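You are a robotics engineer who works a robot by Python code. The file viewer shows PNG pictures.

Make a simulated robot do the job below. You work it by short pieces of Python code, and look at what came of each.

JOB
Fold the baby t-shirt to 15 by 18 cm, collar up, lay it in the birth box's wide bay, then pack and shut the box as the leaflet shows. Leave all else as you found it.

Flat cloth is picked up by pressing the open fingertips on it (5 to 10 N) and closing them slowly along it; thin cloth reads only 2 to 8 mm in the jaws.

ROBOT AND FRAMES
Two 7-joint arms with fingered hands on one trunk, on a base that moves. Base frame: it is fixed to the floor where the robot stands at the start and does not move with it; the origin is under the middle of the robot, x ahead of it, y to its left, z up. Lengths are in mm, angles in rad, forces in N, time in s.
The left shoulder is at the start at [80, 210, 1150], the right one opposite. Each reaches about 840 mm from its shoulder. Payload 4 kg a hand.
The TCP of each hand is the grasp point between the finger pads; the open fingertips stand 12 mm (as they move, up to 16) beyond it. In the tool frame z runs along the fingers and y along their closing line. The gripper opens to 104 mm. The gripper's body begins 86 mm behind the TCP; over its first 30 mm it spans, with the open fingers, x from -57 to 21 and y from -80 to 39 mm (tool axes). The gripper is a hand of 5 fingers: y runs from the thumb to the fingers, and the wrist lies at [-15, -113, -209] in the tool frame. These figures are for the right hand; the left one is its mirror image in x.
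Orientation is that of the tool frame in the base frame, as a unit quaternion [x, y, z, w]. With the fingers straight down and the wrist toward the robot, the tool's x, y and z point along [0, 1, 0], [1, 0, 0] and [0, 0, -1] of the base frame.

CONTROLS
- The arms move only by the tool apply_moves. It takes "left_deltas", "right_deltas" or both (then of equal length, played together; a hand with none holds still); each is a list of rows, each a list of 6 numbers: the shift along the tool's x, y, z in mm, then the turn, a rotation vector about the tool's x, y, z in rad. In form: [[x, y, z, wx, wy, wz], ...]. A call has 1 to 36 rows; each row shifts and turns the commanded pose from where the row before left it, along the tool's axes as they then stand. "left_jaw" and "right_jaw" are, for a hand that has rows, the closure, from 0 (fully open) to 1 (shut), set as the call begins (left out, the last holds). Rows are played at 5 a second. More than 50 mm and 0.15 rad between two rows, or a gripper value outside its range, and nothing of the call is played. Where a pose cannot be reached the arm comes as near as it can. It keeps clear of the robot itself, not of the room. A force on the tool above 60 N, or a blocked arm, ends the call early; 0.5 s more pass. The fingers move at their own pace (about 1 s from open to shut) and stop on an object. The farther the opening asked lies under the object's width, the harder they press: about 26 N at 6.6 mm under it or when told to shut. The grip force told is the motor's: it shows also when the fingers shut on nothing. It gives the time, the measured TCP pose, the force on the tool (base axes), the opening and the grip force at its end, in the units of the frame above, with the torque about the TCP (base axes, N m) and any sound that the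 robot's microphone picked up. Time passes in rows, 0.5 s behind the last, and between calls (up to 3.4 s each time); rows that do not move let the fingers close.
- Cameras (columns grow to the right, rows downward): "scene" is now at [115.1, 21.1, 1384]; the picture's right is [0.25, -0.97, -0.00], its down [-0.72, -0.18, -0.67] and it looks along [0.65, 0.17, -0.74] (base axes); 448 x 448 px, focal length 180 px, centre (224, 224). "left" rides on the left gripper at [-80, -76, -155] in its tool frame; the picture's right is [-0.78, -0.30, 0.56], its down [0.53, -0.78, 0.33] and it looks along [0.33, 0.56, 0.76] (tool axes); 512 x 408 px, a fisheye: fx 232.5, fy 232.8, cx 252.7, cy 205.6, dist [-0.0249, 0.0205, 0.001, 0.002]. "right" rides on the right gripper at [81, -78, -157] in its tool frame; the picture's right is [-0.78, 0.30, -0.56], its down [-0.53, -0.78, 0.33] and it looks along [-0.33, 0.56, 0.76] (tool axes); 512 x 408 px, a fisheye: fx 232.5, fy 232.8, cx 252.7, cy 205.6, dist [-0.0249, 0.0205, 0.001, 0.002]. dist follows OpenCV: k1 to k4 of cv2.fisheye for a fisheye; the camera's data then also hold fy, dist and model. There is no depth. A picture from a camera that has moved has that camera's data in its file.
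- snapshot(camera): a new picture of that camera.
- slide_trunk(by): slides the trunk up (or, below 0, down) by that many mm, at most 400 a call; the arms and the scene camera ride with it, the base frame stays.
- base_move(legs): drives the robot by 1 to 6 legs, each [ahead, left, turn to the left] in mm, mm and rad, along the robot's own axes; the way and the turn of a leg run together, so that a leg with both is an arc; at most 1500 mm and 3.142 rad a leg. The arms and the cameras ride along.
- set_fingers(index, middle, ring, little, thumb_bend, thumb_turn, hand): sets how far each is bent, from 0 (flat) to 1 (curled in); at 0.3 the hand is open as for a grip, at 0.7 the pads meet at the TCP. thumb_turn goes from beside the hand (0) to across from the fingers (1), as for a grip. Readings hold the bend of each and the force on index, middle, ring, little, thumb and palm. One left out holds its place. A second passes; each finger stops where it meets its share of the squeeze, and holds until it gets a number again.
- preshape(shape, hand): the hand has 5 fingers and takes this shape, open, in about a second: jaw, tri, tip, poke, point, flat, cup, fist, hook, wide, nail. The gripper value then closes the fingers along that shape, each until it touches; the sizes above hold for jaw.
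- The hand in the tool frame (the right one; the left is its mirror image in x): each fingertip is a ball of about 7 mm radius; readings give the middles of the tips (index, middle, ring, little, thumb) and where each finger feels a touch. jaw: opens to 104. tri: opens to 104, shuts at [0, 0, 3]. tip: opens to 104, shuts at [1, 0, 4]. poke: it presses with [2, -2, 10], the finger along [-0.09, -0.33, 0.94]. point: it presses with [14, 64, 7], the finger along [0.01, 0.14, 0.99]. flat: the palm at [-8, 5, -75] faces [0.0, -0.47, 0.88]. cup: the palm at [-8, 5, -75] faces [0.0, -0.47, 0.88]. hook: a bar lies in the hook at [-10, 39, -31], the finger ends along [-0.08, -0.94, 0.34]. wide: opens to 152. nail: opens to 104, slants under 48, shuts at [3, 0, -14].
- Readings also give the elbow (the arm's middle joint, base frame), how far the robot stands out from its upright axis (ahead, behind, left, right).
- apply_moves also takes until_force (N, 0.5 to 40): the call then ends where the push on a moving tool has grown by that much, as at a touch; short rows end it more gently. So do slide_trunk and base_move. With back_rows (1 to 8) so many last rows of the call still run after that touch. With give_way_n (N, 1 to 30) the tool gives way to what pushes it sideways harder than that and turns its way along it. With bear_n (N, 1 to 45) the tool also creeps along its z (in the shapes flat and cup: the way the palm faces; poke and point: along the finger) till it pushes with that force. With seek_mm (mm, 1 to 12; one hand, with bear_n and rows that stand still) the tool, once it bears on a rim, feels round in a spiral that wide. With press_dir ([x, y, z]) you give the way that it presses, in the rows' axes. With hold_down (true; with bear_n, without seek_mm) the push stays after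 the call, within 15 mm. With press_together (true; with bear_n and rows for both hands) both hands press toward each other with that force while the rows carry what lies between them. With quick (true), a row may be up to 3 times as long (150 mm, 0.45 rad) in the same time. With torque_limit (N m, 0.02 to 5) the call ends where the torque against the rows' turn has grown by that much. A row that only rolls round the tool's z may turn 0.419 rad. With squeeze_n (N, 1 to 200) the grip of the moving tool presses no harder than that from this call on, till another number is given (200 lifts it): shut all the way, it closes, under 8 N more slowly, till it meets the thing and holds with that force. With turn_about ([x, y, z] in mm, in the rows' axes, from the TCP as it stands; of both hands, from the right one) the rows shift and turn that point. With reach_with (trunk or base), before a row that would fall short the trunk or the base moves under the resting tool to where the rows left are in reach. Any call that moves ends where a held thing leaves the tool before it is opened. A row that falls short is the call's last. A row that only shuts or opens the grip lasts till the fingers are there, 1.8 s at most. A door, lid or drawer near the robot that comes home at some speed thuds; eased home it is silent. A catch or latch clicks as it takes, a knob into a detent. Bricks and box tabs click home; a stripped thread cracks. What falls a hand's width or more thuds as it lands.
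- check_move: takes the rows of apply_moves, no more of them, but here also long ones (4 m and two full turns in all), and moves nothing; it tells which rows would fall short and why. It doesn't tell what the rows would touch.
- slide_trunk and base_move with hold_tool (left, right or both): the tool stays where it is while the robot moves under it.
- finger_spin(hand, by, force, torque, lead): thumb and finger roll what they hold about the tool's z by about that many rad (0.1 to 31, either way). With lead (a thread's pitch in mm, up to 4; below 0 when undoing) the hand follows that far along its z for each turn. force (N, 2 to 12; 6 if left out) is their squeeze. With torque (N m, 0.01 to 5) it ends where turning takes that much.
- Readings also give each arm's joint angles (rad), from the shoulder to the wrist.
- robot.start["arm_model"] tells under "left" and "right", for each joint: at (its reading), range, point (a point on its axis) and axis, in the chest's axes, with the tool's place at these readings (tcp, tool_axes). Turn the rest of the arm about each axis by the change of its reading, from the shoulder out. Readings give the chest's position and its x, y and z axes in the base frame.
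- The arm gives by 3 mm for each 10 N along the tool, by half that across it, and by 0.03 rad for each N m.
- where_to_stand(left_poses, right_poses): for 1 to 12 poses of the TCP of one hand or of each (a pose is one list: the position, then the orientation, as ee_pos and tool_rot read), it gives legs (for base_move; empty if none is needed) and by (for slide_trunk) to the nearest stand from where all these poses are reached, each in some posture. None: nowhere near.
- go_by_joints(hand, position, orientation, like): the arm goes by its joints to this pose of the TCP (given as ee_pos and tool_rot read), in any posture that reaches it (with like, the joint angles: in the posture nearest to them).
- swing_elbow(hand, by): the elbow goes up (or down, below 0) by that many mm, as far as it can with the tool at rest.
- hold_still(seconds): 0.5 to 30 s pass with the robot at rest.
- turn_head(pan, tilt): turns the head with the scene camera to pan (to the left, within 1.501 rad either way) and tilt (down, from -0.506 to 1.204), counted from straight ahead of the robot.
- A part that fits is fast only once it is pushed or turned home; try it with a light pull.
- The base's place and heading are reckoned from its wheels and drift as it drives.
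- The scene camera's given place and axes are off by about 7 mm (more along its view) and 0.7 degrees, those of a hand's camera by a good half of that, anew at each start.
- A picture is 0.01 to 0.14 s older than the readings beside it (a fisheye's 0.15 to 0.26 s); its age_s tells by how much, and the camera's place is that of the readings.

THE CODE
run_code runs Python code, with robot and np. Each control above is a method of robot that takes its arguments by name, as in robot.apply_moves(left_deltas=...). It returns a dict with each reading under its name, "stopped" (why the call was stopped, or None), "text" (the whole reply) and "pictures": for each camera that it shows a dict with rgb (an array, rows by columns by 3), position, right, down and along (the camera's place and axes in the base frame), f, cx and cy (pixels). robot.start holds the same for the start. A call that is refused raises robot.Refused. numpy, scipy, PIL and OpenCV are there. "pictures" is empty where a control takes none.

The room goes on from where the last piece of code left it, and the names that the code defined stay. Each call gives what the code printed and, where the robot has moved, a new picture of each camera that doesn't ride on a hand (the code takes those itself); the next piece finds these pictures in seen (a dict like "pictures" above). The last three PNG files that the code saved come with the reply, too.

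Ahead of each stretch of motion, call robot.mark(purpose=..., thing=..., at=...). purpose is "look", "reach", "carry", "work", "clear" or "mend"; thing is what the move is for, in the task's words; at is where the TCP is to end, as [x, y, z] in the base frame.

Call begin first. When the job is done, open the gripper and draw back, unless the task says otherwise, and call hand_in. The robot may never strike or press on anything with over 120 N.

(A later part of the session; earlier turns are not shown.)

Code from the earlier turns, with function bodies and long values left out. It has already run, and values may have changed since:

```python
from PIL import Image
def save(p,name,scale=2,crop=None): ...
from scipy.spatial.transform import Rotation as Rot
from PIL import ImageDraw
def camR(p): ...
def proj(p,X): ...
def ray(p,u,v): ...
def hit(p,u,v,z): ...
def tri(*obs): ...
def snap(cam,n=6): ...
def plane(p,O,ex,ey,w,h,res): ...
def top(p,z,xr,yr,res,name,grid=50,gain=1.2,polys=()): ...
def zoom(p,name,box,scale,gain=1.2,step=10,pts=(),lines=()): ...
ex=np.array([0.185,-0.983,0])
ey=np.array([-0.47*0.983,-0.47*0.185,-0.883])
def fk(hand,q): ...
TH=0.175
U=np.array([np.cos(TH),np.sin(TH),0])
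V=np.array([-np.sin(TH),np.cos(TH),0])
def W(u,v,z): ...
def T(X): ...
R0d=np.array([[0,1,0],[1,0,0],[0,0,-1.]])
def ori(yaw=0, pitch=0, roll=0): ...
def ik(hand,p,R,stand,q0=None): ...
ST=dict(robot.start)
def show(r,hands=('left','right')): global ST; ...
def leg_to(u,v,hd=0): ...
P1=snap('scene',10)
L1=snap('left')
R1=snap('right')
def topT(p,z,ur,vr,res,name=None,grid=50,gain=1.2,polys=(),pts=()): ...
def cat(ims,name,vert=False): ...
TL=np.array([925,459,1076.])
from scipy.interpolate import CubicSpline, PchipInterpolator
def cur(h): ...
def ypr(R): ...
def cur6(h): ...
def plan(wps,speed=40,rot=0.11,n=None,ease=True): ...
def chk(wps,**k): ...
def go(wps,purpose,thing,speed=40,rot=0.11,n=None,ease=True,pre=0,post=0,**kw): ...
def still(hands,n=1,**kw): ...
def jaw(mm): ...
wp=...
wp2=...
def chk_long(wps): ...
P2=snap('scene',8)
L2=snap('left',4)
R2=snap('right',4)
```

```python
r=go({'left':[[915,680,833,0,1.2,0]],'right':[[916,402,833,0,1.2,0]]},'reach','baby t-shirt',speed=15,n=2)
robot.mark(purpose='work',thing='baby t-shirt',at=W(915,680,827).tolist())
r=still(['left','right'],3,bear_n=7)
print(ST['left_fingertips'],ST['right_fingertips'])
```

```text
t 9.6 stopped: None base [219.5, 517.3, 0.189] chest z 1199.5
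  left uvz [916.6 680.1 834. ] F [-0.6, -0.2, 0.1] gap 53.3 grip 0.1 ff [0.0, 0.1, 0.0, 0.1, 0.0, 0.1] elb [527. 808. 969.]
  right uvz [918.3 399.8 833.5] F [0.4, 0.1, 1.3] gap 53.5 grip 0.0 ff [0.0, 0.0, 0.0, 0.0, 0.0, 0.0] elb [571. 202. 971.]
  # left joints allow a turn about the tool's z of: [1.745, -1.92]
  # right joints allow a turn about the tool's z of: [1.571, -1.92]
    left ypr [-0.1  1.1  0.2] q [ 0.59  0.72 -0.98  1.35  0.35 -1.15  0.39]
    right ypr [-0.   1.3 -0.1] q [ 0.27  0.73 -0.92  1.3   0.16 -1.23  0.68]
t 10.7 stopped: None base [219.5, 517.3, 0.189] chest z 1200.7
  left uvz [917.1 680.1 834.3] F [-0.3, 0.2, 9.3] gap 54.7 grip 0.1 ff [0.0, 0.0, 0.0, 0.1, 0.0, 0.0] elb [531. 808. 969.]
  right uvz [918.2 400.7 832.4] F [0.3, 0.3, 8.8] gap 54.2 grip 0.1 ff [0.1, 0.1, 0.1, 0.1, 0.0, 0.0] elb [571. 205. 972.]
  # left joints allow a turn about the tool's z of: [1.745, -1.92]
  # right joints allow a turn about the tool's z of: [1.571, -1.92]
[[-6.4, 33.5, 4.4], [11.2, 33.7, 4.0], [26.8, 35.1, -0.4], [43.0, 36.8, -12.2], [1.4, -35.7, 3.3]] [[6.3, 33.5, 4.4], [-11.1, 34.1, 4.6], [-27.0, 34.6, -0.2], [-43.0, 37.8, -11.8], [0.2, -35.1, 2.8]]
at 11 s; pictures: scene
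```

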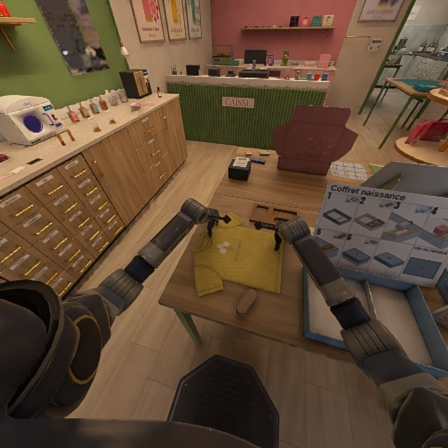

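```python
r=still(['left','right'],7,bear_n=7,left_jaw=1,right_jaw=1)
def look(name='l.png',sc=1.7,n=3):
    L=snap('left',n);R=snap('right',n)
    cat([zoom(L,None,(0,0,512,408),sc,step=0,gain=1),zoom(R,None,(0,0,512,408),sc,step=0)],name); return L,R
L3,R3=look()
print(ST['left_fingertips'],ST['right_fingertips'])
```

```text
t 12.6 stopped: None base [219.5, 517.3, 0.189] chest z 1200.6
  left uvz [917.3 679.7 834.3] F [-1.4, -0.1, 6.3] gap 6.6 grip 0.1 ff [0.1, 0.0, 0.1, 0.0, 0.0, 0.0] elb [531. 808. 969.]
  right uvz [918.6 400.8 832.5] F [-0.7, -0.3, 6.8] gap 17.8 grip 0.0 ff [0.0, 0.0, 0.1, 0.0, 0.0, 0.1] elb [571. 205. 972.]
  # left joints allow a turn about the tool's z of: [1.745, -1.92]
  # right joints allow a turn about the tool's z of: [1.571, -1.92]
[[-5.6, 4.6, 3.3], [11.1, 6.6, 3.3], [27.0, 8.4, 0.2], [42.9, 7.5, -10.4], [0.4, -16.1, 3.4]] [[6.5, 6.2, 5.3], [-10.9, 6.6, 3.9], [-26.9, 6.6, 0.9], [-42.1, 7.0, -12.1], [0.2, -35.1, 2.8]]
at 13 s; pictures: scene, l.png
```

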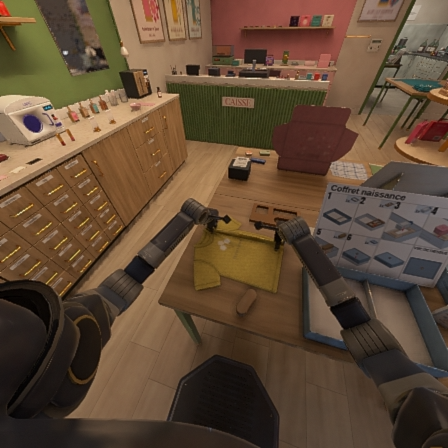

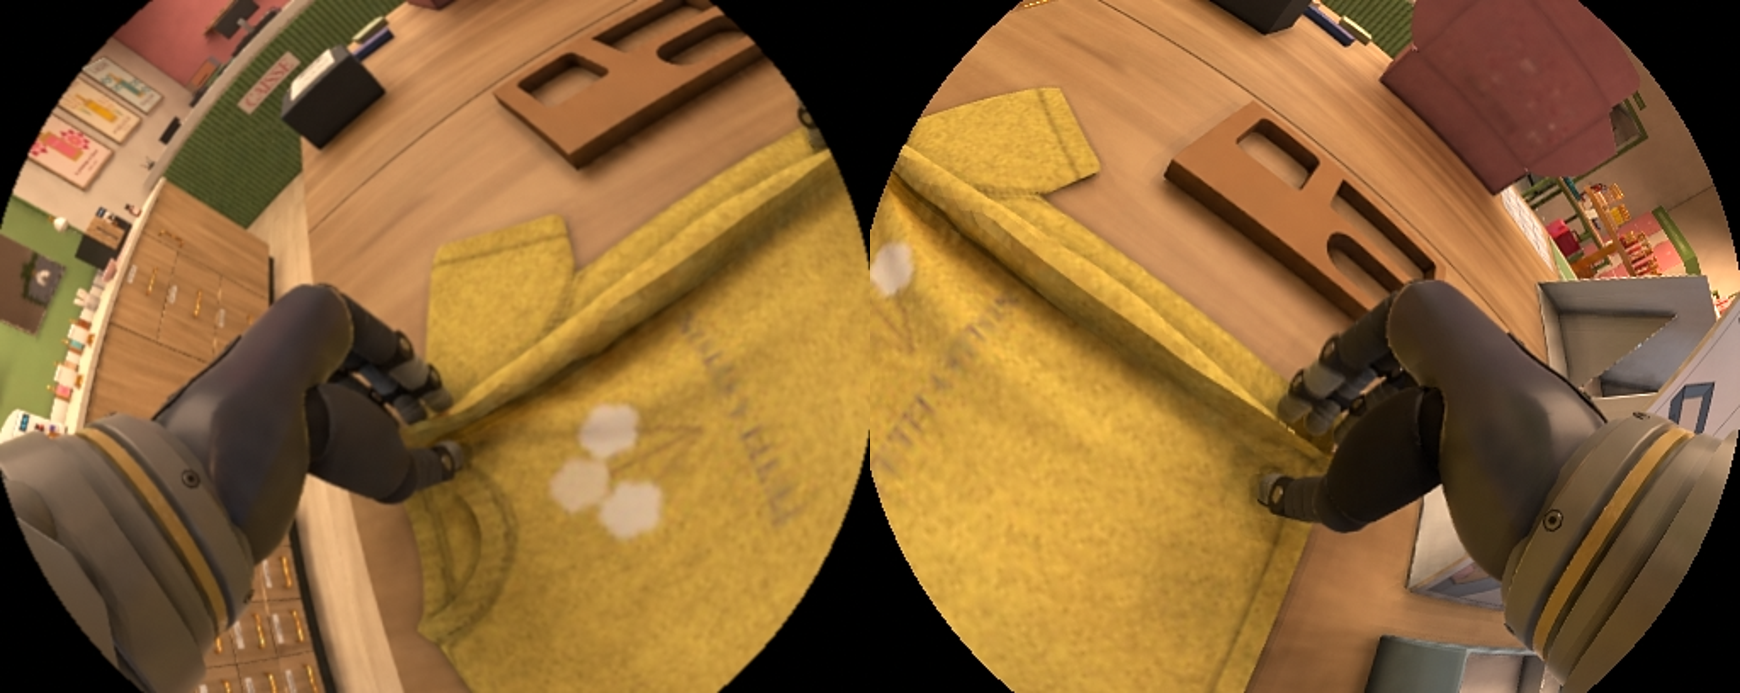

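```python
r=still(['left','right'],4,bear_n=4,left_jaw=1,right_jaw=1)
L3,R3=look()
print(ST['left_fingertips'],ST['right_fingertips'],ST['left_bend'],ST['right_bend'])
```

```text
t 14.8 stopped: None base [219.5, 517.3, 0.189] chest z 1200.2
  left uvz [917.2 679.9 834.6] F [0.0, 0.0, 4.3] gap 0.1 grip 25.7 ff [0.0, 0.0, 0.1, 0.0, 0.0, 0.0] elb [532. 810. 970.]
  right uvz [917.3 401.9 833.1] F [-1.6, 0.4, 4.2] gap 0.0 grip 26.3 ff [0.1, 0.0, 0.1, 0.1, 0.0, 0.0] elb [570. 201. 969.]
  # left joints allow a turn about the tool's z of: [1.745, -1.92]
  # right joints allow a turn about the tool's z of: [1.571, -1.92]
[[-6.4, 2.1, 4.6], [7.7, 2.3, 4.9], [27.6, -0.1, 1.2], [42.4, 2.2, -12.2], [0.6, -11.6, 3.6]] [[5.7, -1.7, 3.0], [-12.0, -3.7, 2.8], [-26.9, 0.5, 1.1], [-43.7, 2.4, -11.8], [1.2, -16.5, 2.7]] [0.7, 0.71, 0.72, 0.72, 0.68, 1.0] [0.71, 0.73, 0.72, 0.72, 0.62, 1.0]
at 15 s; pictures: scene, l.png
```

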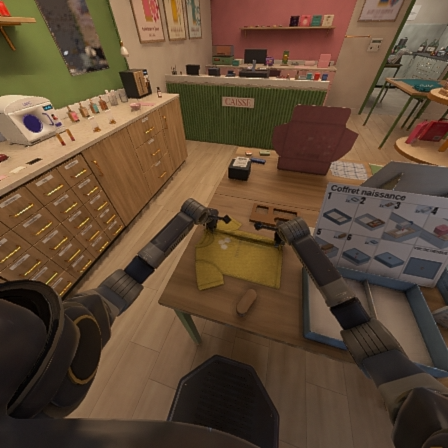

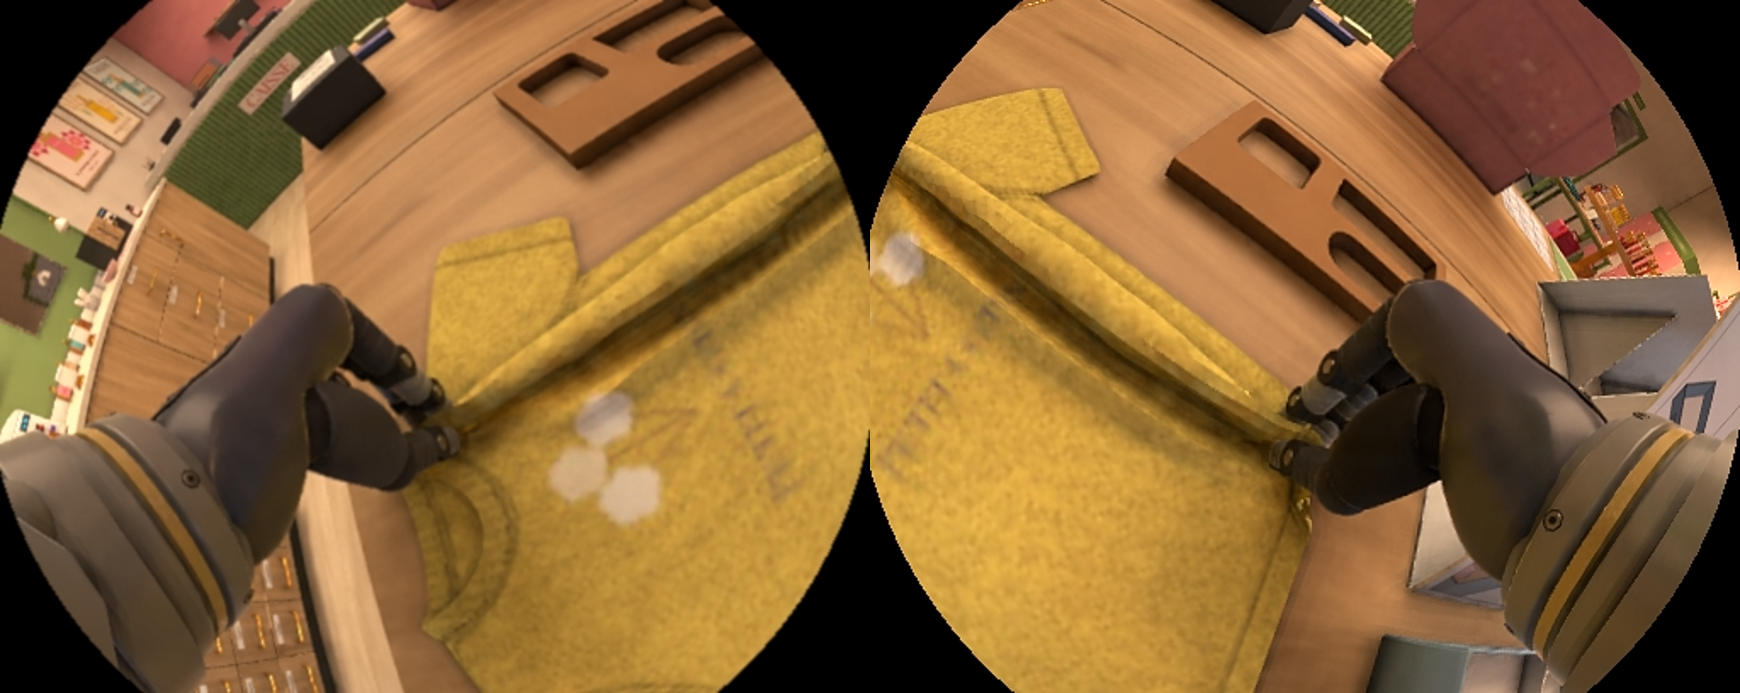

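```python
r=go({'left':[[915,680,865,0,2,0],[915,680,950,0,15,0]],'right':[[915,402,865,0,2,0],[915,402,950,0,15,0]]},'work','baby t-shirt',speed=22)
L3,R3=look()
P3=snap('scene',5); zoom(P3,'a.png',(140,140,380,340),5,gain=1.5,step=0)
```

```text
t 16.7 stopped: None base [219.5, 517.3, 0.189] chest z 1200.3
  left uvz [916.9 679.5 946.5] F [0.3, 0.2, 0.3] gap 0.1 grip 26.2 ff [0.0, 0.0, 0.0, 0.0, 0.0, 0.0] elb [524. 819. 970.]
  right uvz [915.5 401.  947.8] F [0.5, 0.0, -0.2] gap 0.0 grip 26.1 ff [0.0, 0.0, 0.0, 0.1, 0.0, 0.1] elb [574. 189. 975.]
  # left joints allow a turn about the tool's z of: [3.142, -2.967]
  # right joints allow a turn about the tool's z of: [2.618, -3.142]
    left ypr [-0.2 14.5  0.3] q [ 0.66  0.74 -0.94  1.66  0.28 -1.22  0.43]
    right ypr [ 0.2 14.9  0.1] q [ 0.32  0.76 -0.92  1.61  0.05 -1.34  0.71]
at 17 s; pictures: scene, l.png, a.png
```

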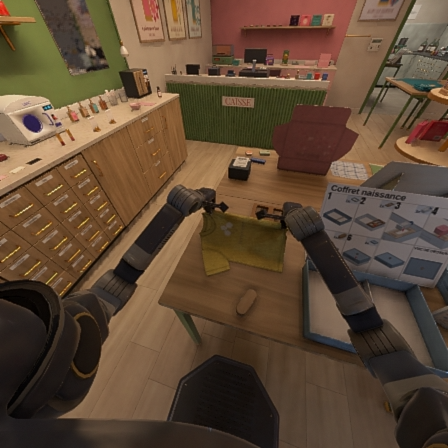

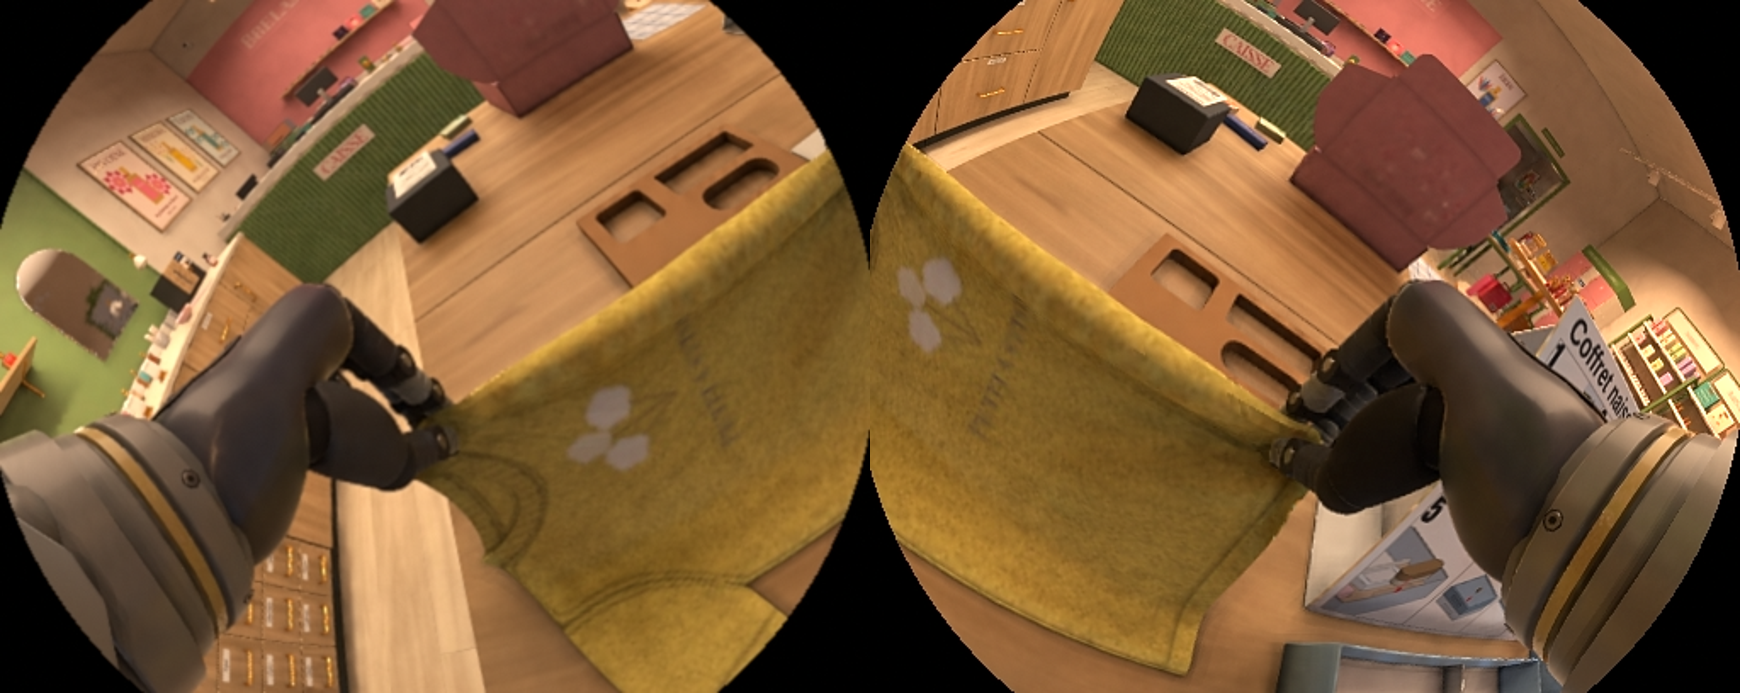

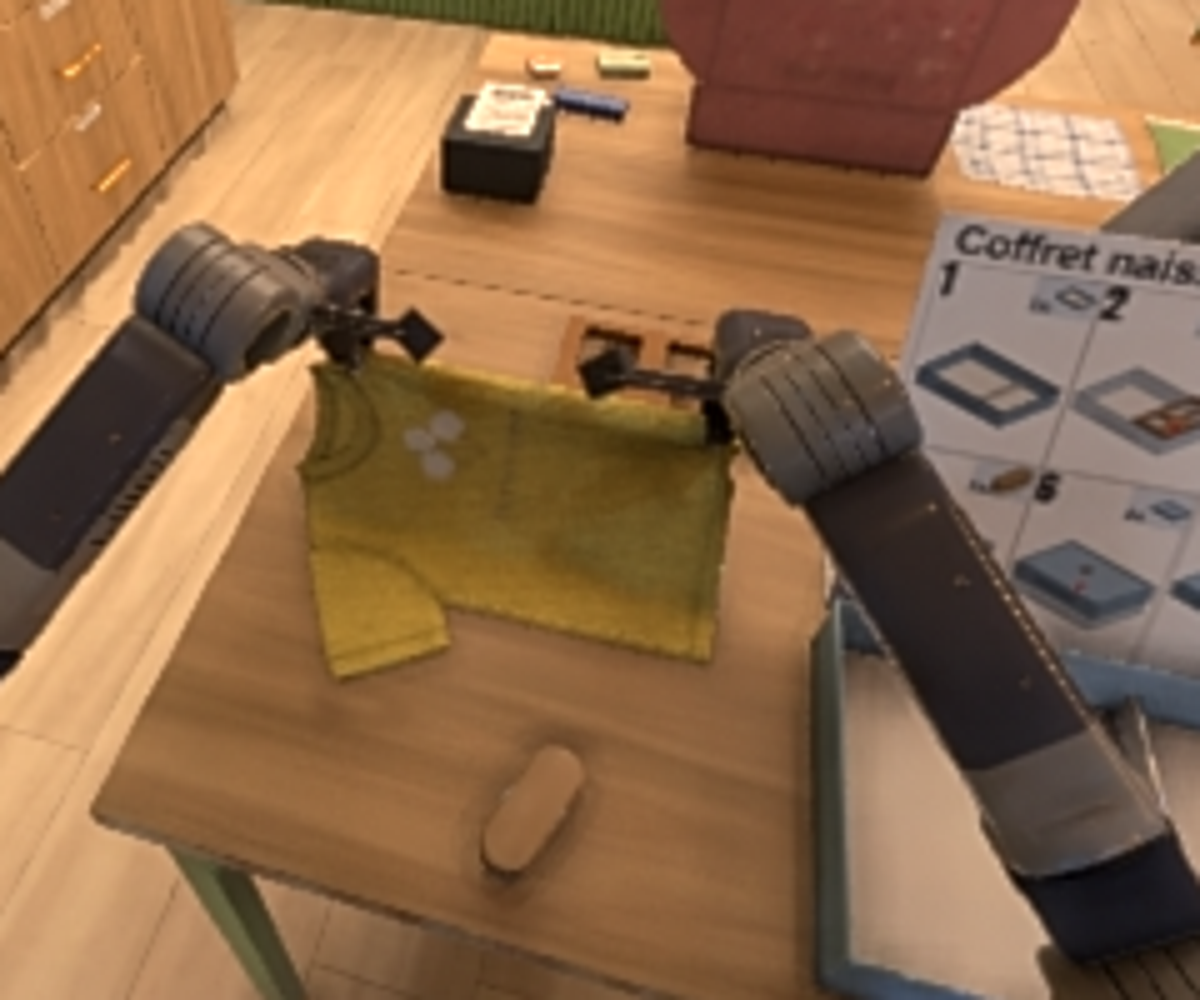

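```python
r=go({'left':[[950,680,1050,0,32,0],[1030,680,1128,0,48,0]],'right':[[950,402,1050,0,32,0],[1030,402,1128,0,48,0]]},'work','baby t-shirt',speed=28)
L3,R3=look()
P3=snap('scene',5); zoom(P3,'a.png',(140,100,380,300),5,gain=1.5,step=20)
```

```text
t 19.5 stopped: None base [219.5, 517.3, 0.189] chest z 1199.9
  left uvz [1025.6  682.6 1130.1] F [0.9, -0.5, 0.0] gap 0.1 grip 26.1 ff [0.0, 0.0, 0.0, 0.0, 0.0, 0.0] elb [ 577.  818. 1013.]
  right uvz [1026.6  405.1 1127.6] F [-0.3, 0.9, -0.2] gap 0.0 grip 25.7 ff [0.0, 0.0, 0.0, 0.1, 0.1, 0.0] elb [ 627.  198. 1026.]
  # left joints allow a turn about the tool's z of: [0.698, -2.967]
  # right joints allow a turn about the tool's z of: [2.443, -3.316]
    left ypr [ 0.1 48.5 -0.3] q [ 0.52  0.95 -0.8   1.51  0.07 -0.77  0.57]
    right ypr [ 0.1 48.2 -0.5] q [ 0.24  1.   -0.85  1.45 -0.25 -0.97  0.86]
at 21 s; pictures: scene, l.png, a.png
```

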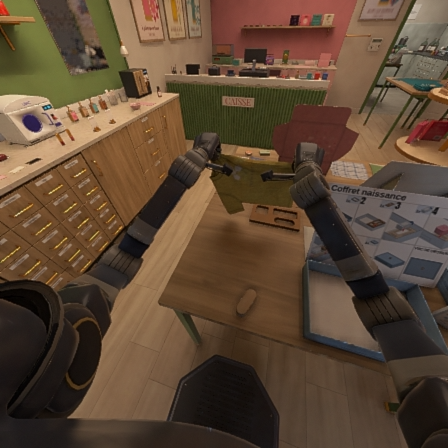

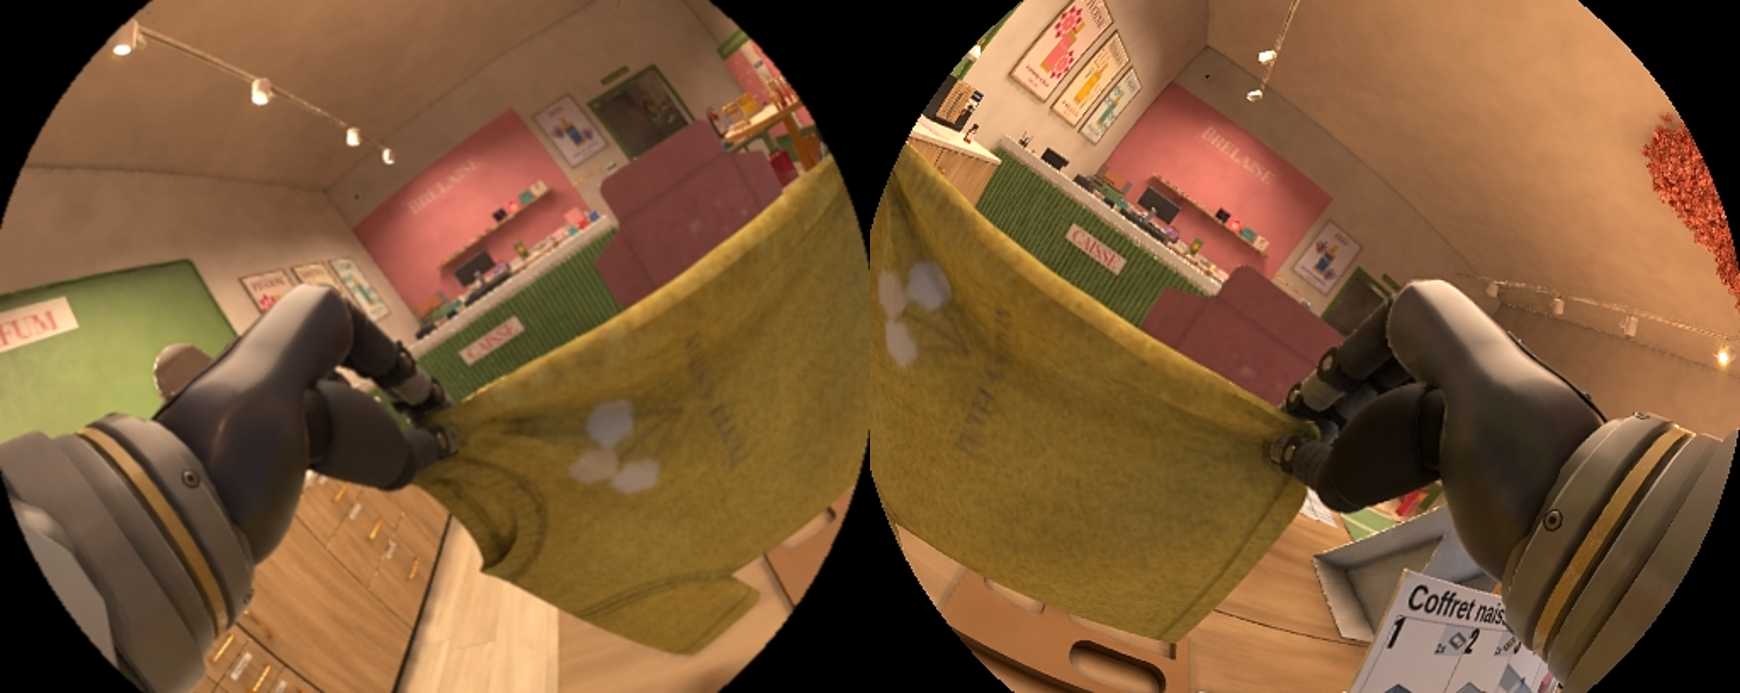

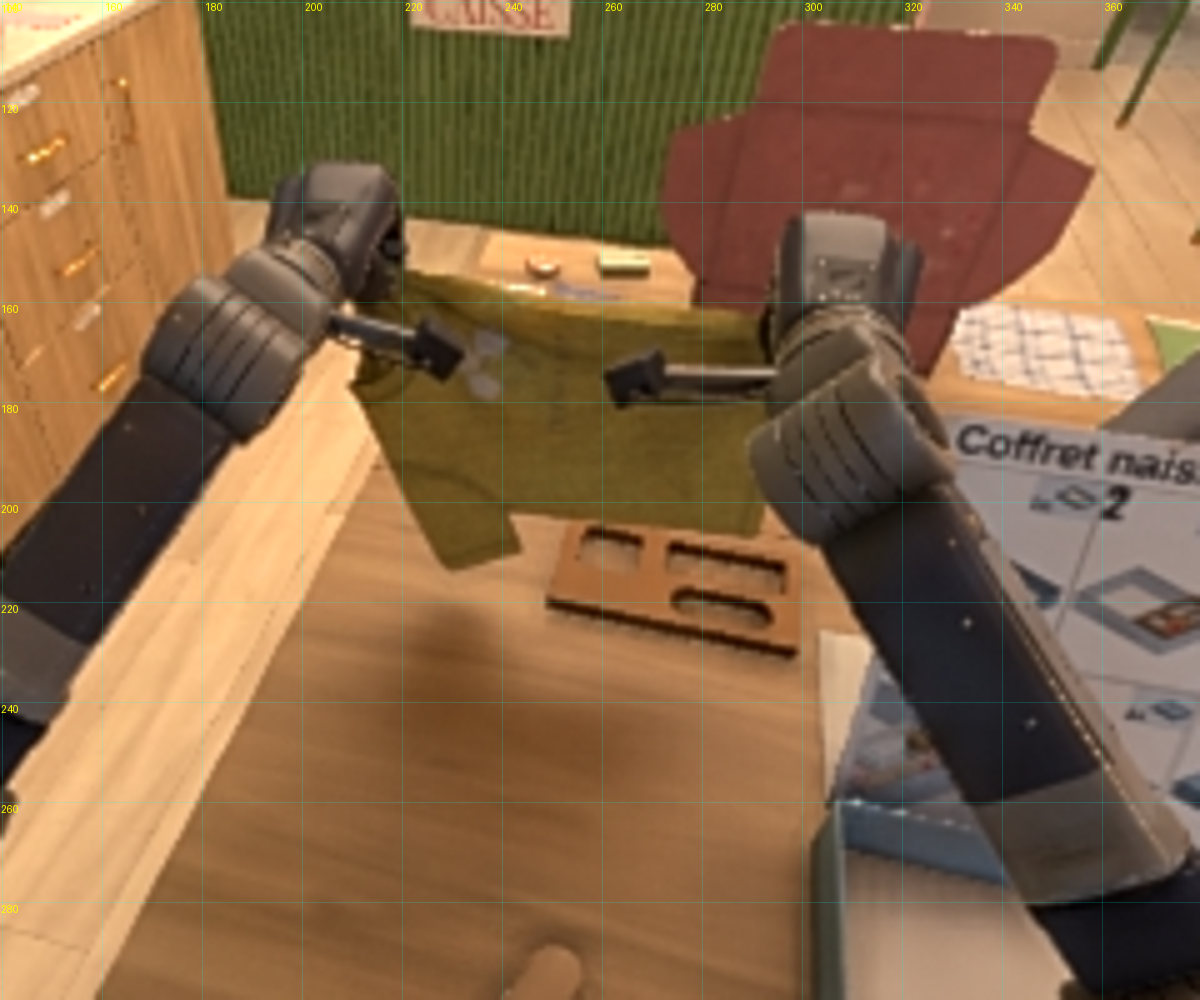

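```python
def triT(*o):
    X,e=tri(*o); return T(X).round(1),e
print('tip',triT((P3,230,213.7),(L3,688/1.7,655/1.7)))
print('tip2',triT((P3,243.7,210),(L3,759/1.7,594/1.7)))
print('hem',triT((P3,290.5,207),(R3,(1172-870)/1.7,644/1.7)))
wp={'left':[[1015,682,1092,0,45,0],[900,682,980,0,33,0],[790,682,880,0,24,0],[745,682,846,0,20,0]],'right':[[1015,403,1092,0,45,0],[900,403,980,0,33,0],[790,403,880,0,24,0],[745,403,846,0,20,0]]}
chk(wp,speed=22)
for h in wp:
    q,e,m,el=ik(h,W(*wp[h][-1][:3]),ori(*wp[h][-1][3:]),(306,471,1,1200),ST[h+'_joint angles']); print(q,e,m,T(el))
```

```text
tip (array([1044.2,  639.3,  807.9]), [0.4, 1.4])
tip2 (array([1041.2,  568.9,  854.5]), [0.6, 2.0])
hem (array([1014. ,  379.7,  943.1]), [0.5, 1.7])
20 rows: every row is in reach
left fingertips at the last pose, as now bent (base frame): [[621.0, 794.0, 842.0], [618.0, 806.0, 841.0], [611.0, 825.0, 844.0], [606.0, 841.0, 857.0], [606.0, 796.0, 838.0]]
right fingertips at the last pose, as now bent (base frame): [[666.0, 531.0, 844.0], [665.0, 513.0, 843.0], [670.0, 498.0, 845.0], [671.0, 482.0, 858.0], [653.0, 524.0, 839.0]]
[ 0.919 -0.374 -0.651  2.071  0.183 -0.845 -0.486] 0.00976745470745531 0.49455204494161764 [296.914 589.21  926.631]
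[ 1.012  0.576 -2.05   1.986 -0.425 -1.318  1.265] 0.005642702902753926 0.5154328328990161 [466.007 109.146 953.858]
at 21 s; pictures: scene
```

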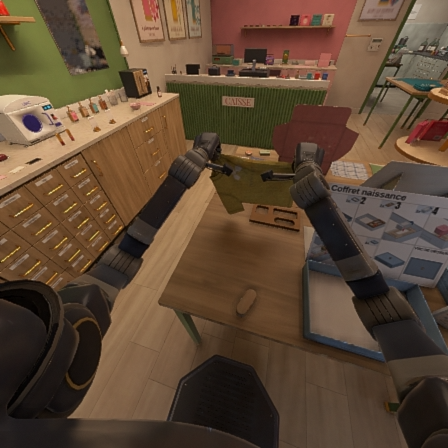

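```python
path=[(1019,1106,46),(900,992,33),(785,888,24),(728,845,20)]
wp={h:[[u,v,z,0,p,0] for u,z,p in path] for h,v in(('left',682),('right',402))}
chk(wp,speed=22)
r=go(wp,'work','baby t-shirt',speed=22)
L3,R3=look()
P3=snap('scene',5); zoom(P3,'a.png',(140,160,380,360),5,gain=1.5,step=0)
```

```text
21 rows: every row is in reach
left fingertips at the last pose, as now bent (base frame): [[604.0, 791.0, 841.0], [601.0, 803.0, 840.0], [595.0, 822.0, 843.0], [589.0, 838.0, 856.0], [589.0, 793.0, 837.0]]
right fingertips at the last pose, as now bent (base frame): [[650.0, 527.0, 843.0], [649.0, 509.0, 842.0], [654.0, 494.0, 844.0], [654.0, 478.0, 857.0], [636.0, 520.0, 839.0]]
t 26.0 stopped: None base [219.5, 517.3, 0.189] chest z 1199.3
  left uvz [728.3 679.4 847.2] F [0.0, -0.1, -0.6] gap 0.1 grip 26.7 ff [0.1, 0.0, 0.0, 0.1, 0.0, 0.0] elb [272. 612. 932.]
  right uvz [731.1 400.  845.3] F [0.4, 0.8, -0.2] gap 0.0 grip 25.9 ff [0.0, 0.0, 0.0, 0.0, 0.1, 0.0] elb [265. 328. 933.]
  # left joints allow a turn about the tool's z of: [5.236, 0.0]
  # right joints allow a turn about the tool's z of: [0.0, -5.236]
    left ypr [ 0.1 20.   0. ] q [ 0.62 -0.4  -0.43  2.13  0.16 -0.81 -0.38]
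    right ypr [ 0.1 20.  -0.1] q [ 0.61 -0.44 -0.92  2.04 -0.6  -0.77  0.29]
at 26 s; pictures: scene, l.png, a.png
```

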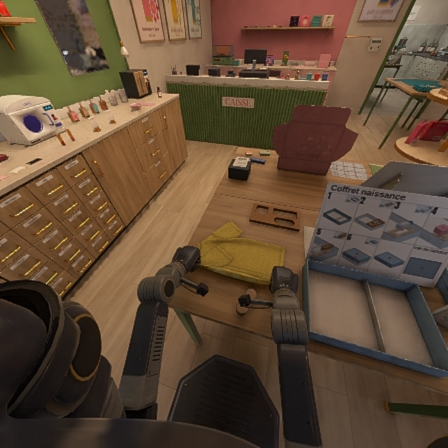

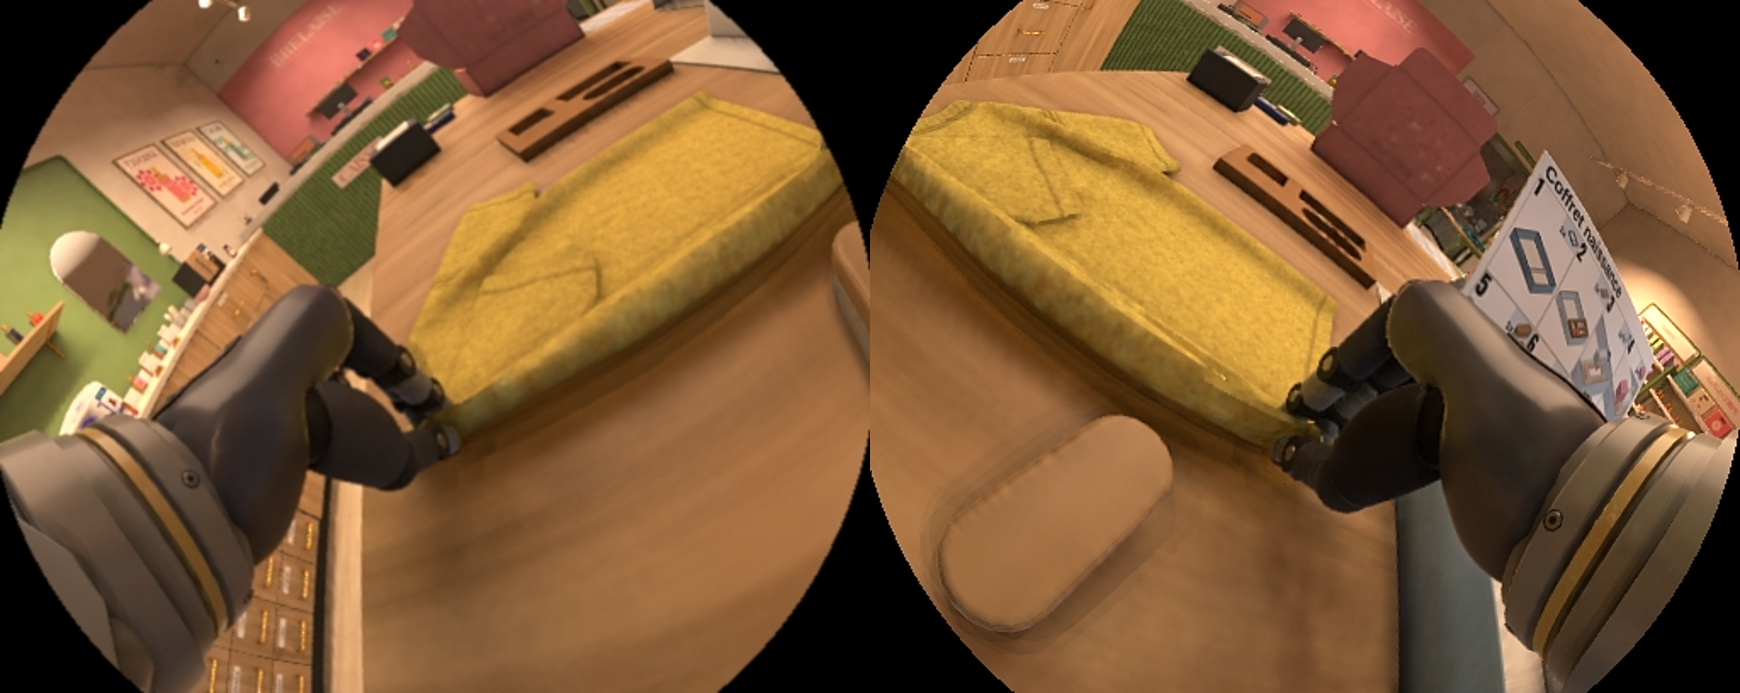

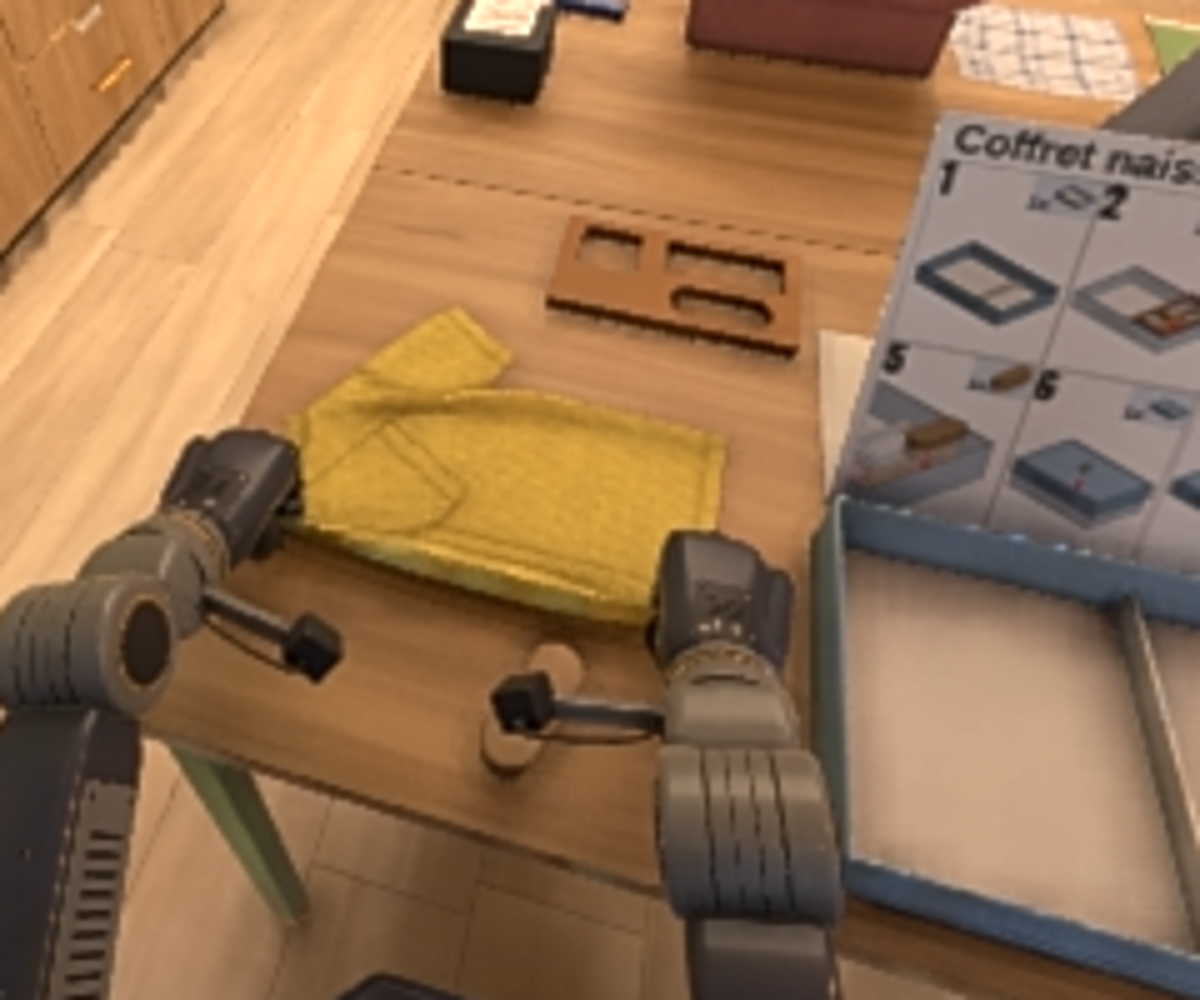

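```python
cat([topT(p,822,(640,1080),(330,780),0.75,gain=g) for p,g in((P3,1.4),(L3,1),(R3,1.1))],'a.png')
zoom(L3,'l.png',(220,40,512,300),4.5,step=0,gain=1.1)
```

```text
at 26 s; pictures: a.png, l.png
```

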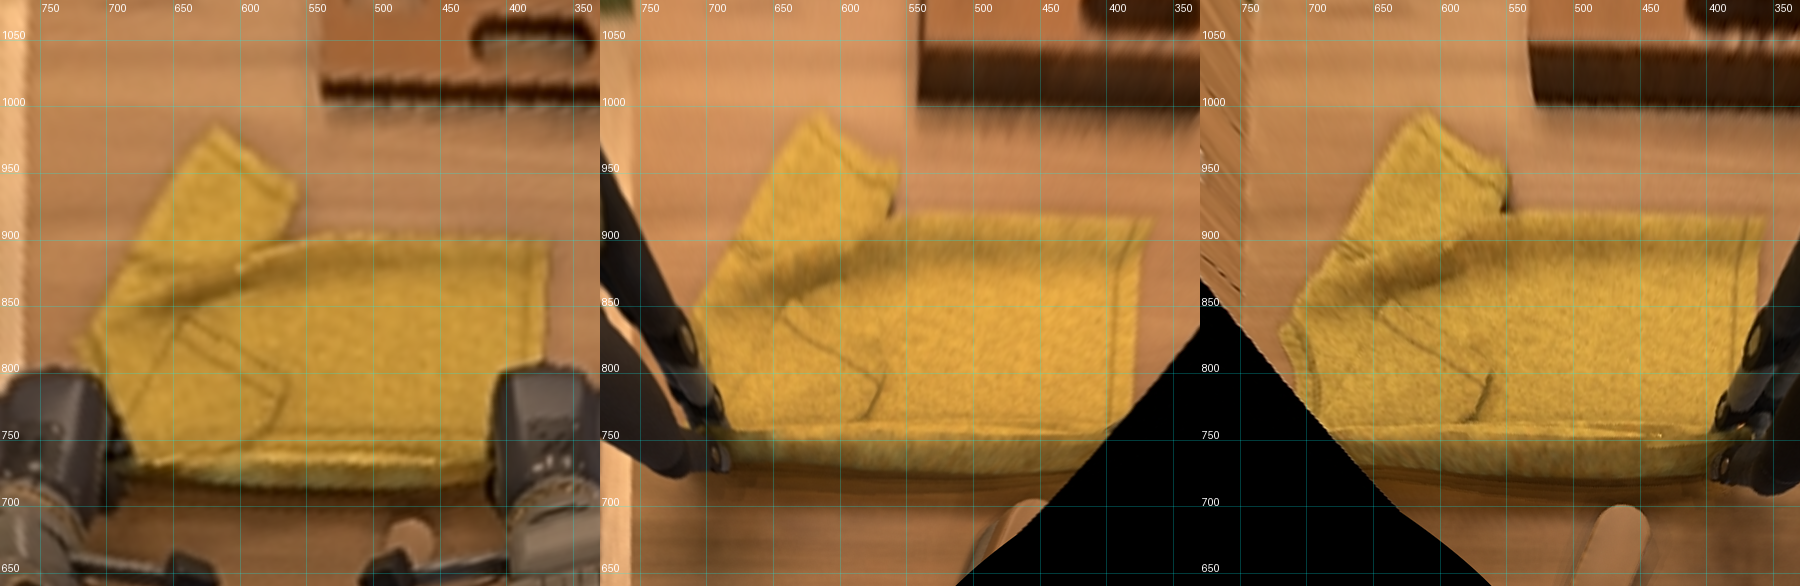

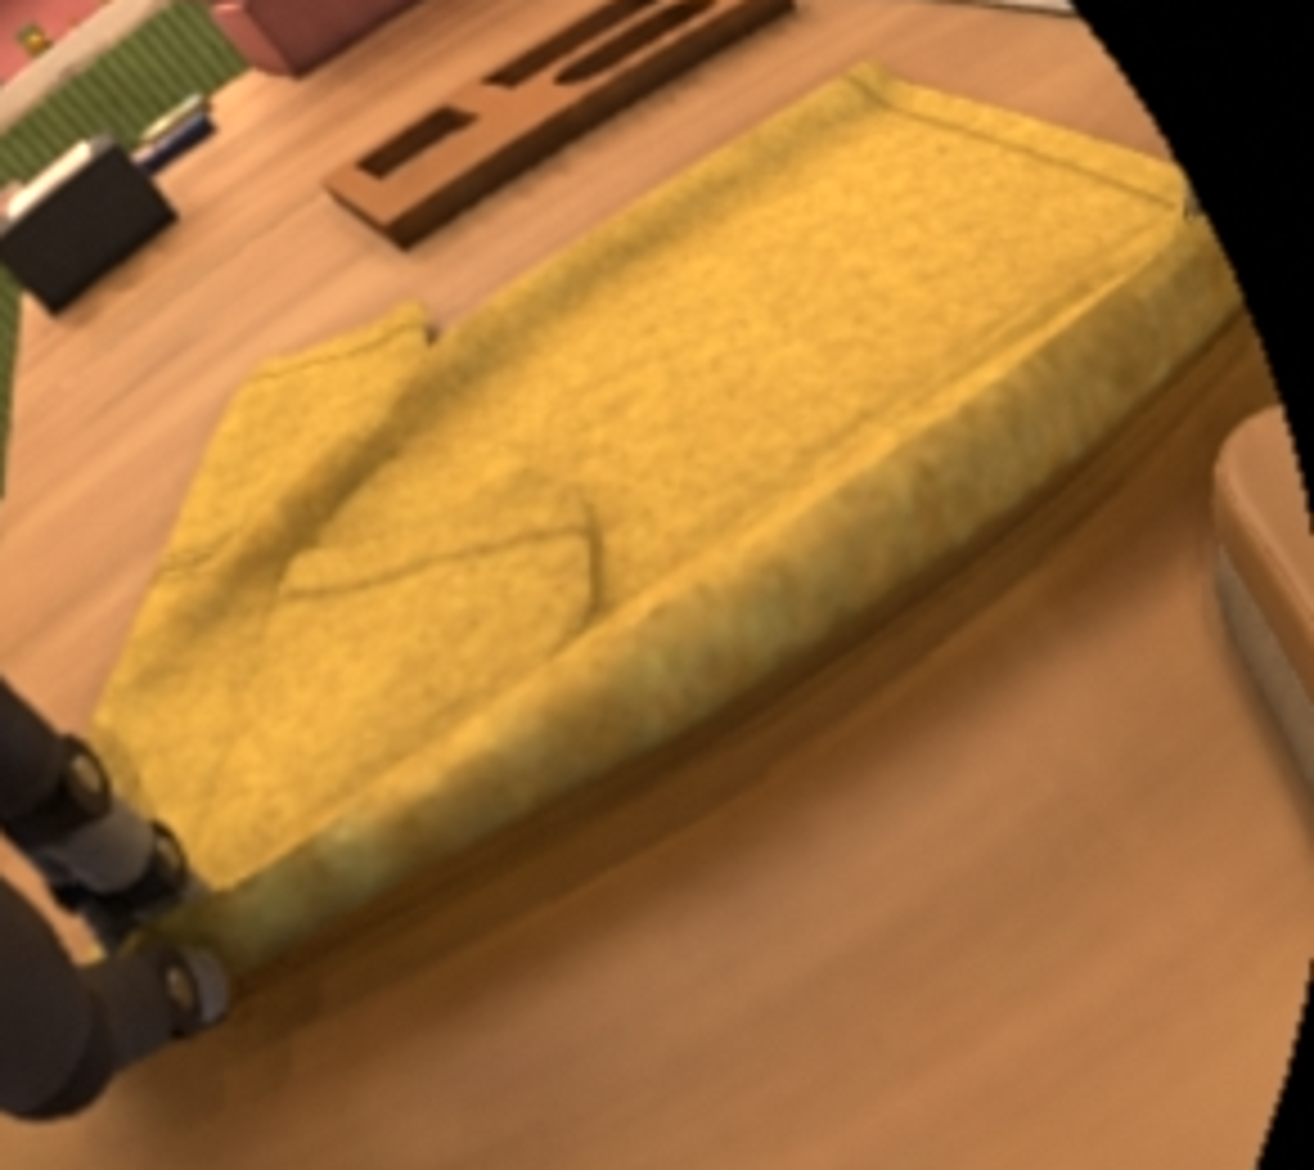

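```python
wp={h:[[708,v,840,0,16,0]] for h,v in(('left',683),('right',401))}
chk(wp,n=3)
r=go(wp,'work','baby t-shirt',n=3)
L3,R3=look()
P3=snap('scene',5)
cat([topT(p,822,(640,1080),(330,780),0.75,gain=g) for p,g in((P3,1.4),(L3,1),(R3,1.1))],'a.png')
```

```text
3 rows: every row is in reach
left fingertips at the last pose, as now bent (base frame): [[583.0, 791.0, 834.0], [580.0, 803.0, 833.0], [574.0, 822.0, 836.0], [569.0, 838.0, 849.0], [568.0, 793.0, 831.0]]
right fingertips at the last pose, as now bent (base frame): [[626.0, 524.0, 837.0], [626.0, 506.0, 837.0], [631.0, 491.0, 839.0], [632.0, 475.0, 852.0], [613.0, 517.0, 834.0]]
t 27.6 stopped: None base [219.5, 517.3, 0.189] chest z 1199.4
  left uvz [708.6 683.6 837.7] F [-0.2, -1.0, 0.3] gap 0.1 grip 25.8 ff [0.0, 0.1, 0.0, 0.1, 0.0, 0.0] elb [263. 613. 935.]
  right uvz [707.2 400.  841.8] F [0.4, 1.1, 0.3] gap 0.0 grip 25.2 ff [0.1, 0.1, 0.0, 0.0, 0.0, 0.1] elb [249. 335. 944.]
  # left joints allow a turn about the tool's z of: [5.061, 0.0]
  # right joints allow a turn about the tool's z of: [0.0, -5.236]
    left ypr [ 0.1 15.8 -0.1] q [ 0.58 -0.42 -0.37  2.15  0.15 -0.88 -0.37]
    right ypr [-0.4 16.   0.3] q [ 0.59 -0.5  -0.9   2.08 -0.6  -0.84  0.27]
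at 28 s; pictures: scene, l.png, a.png
```

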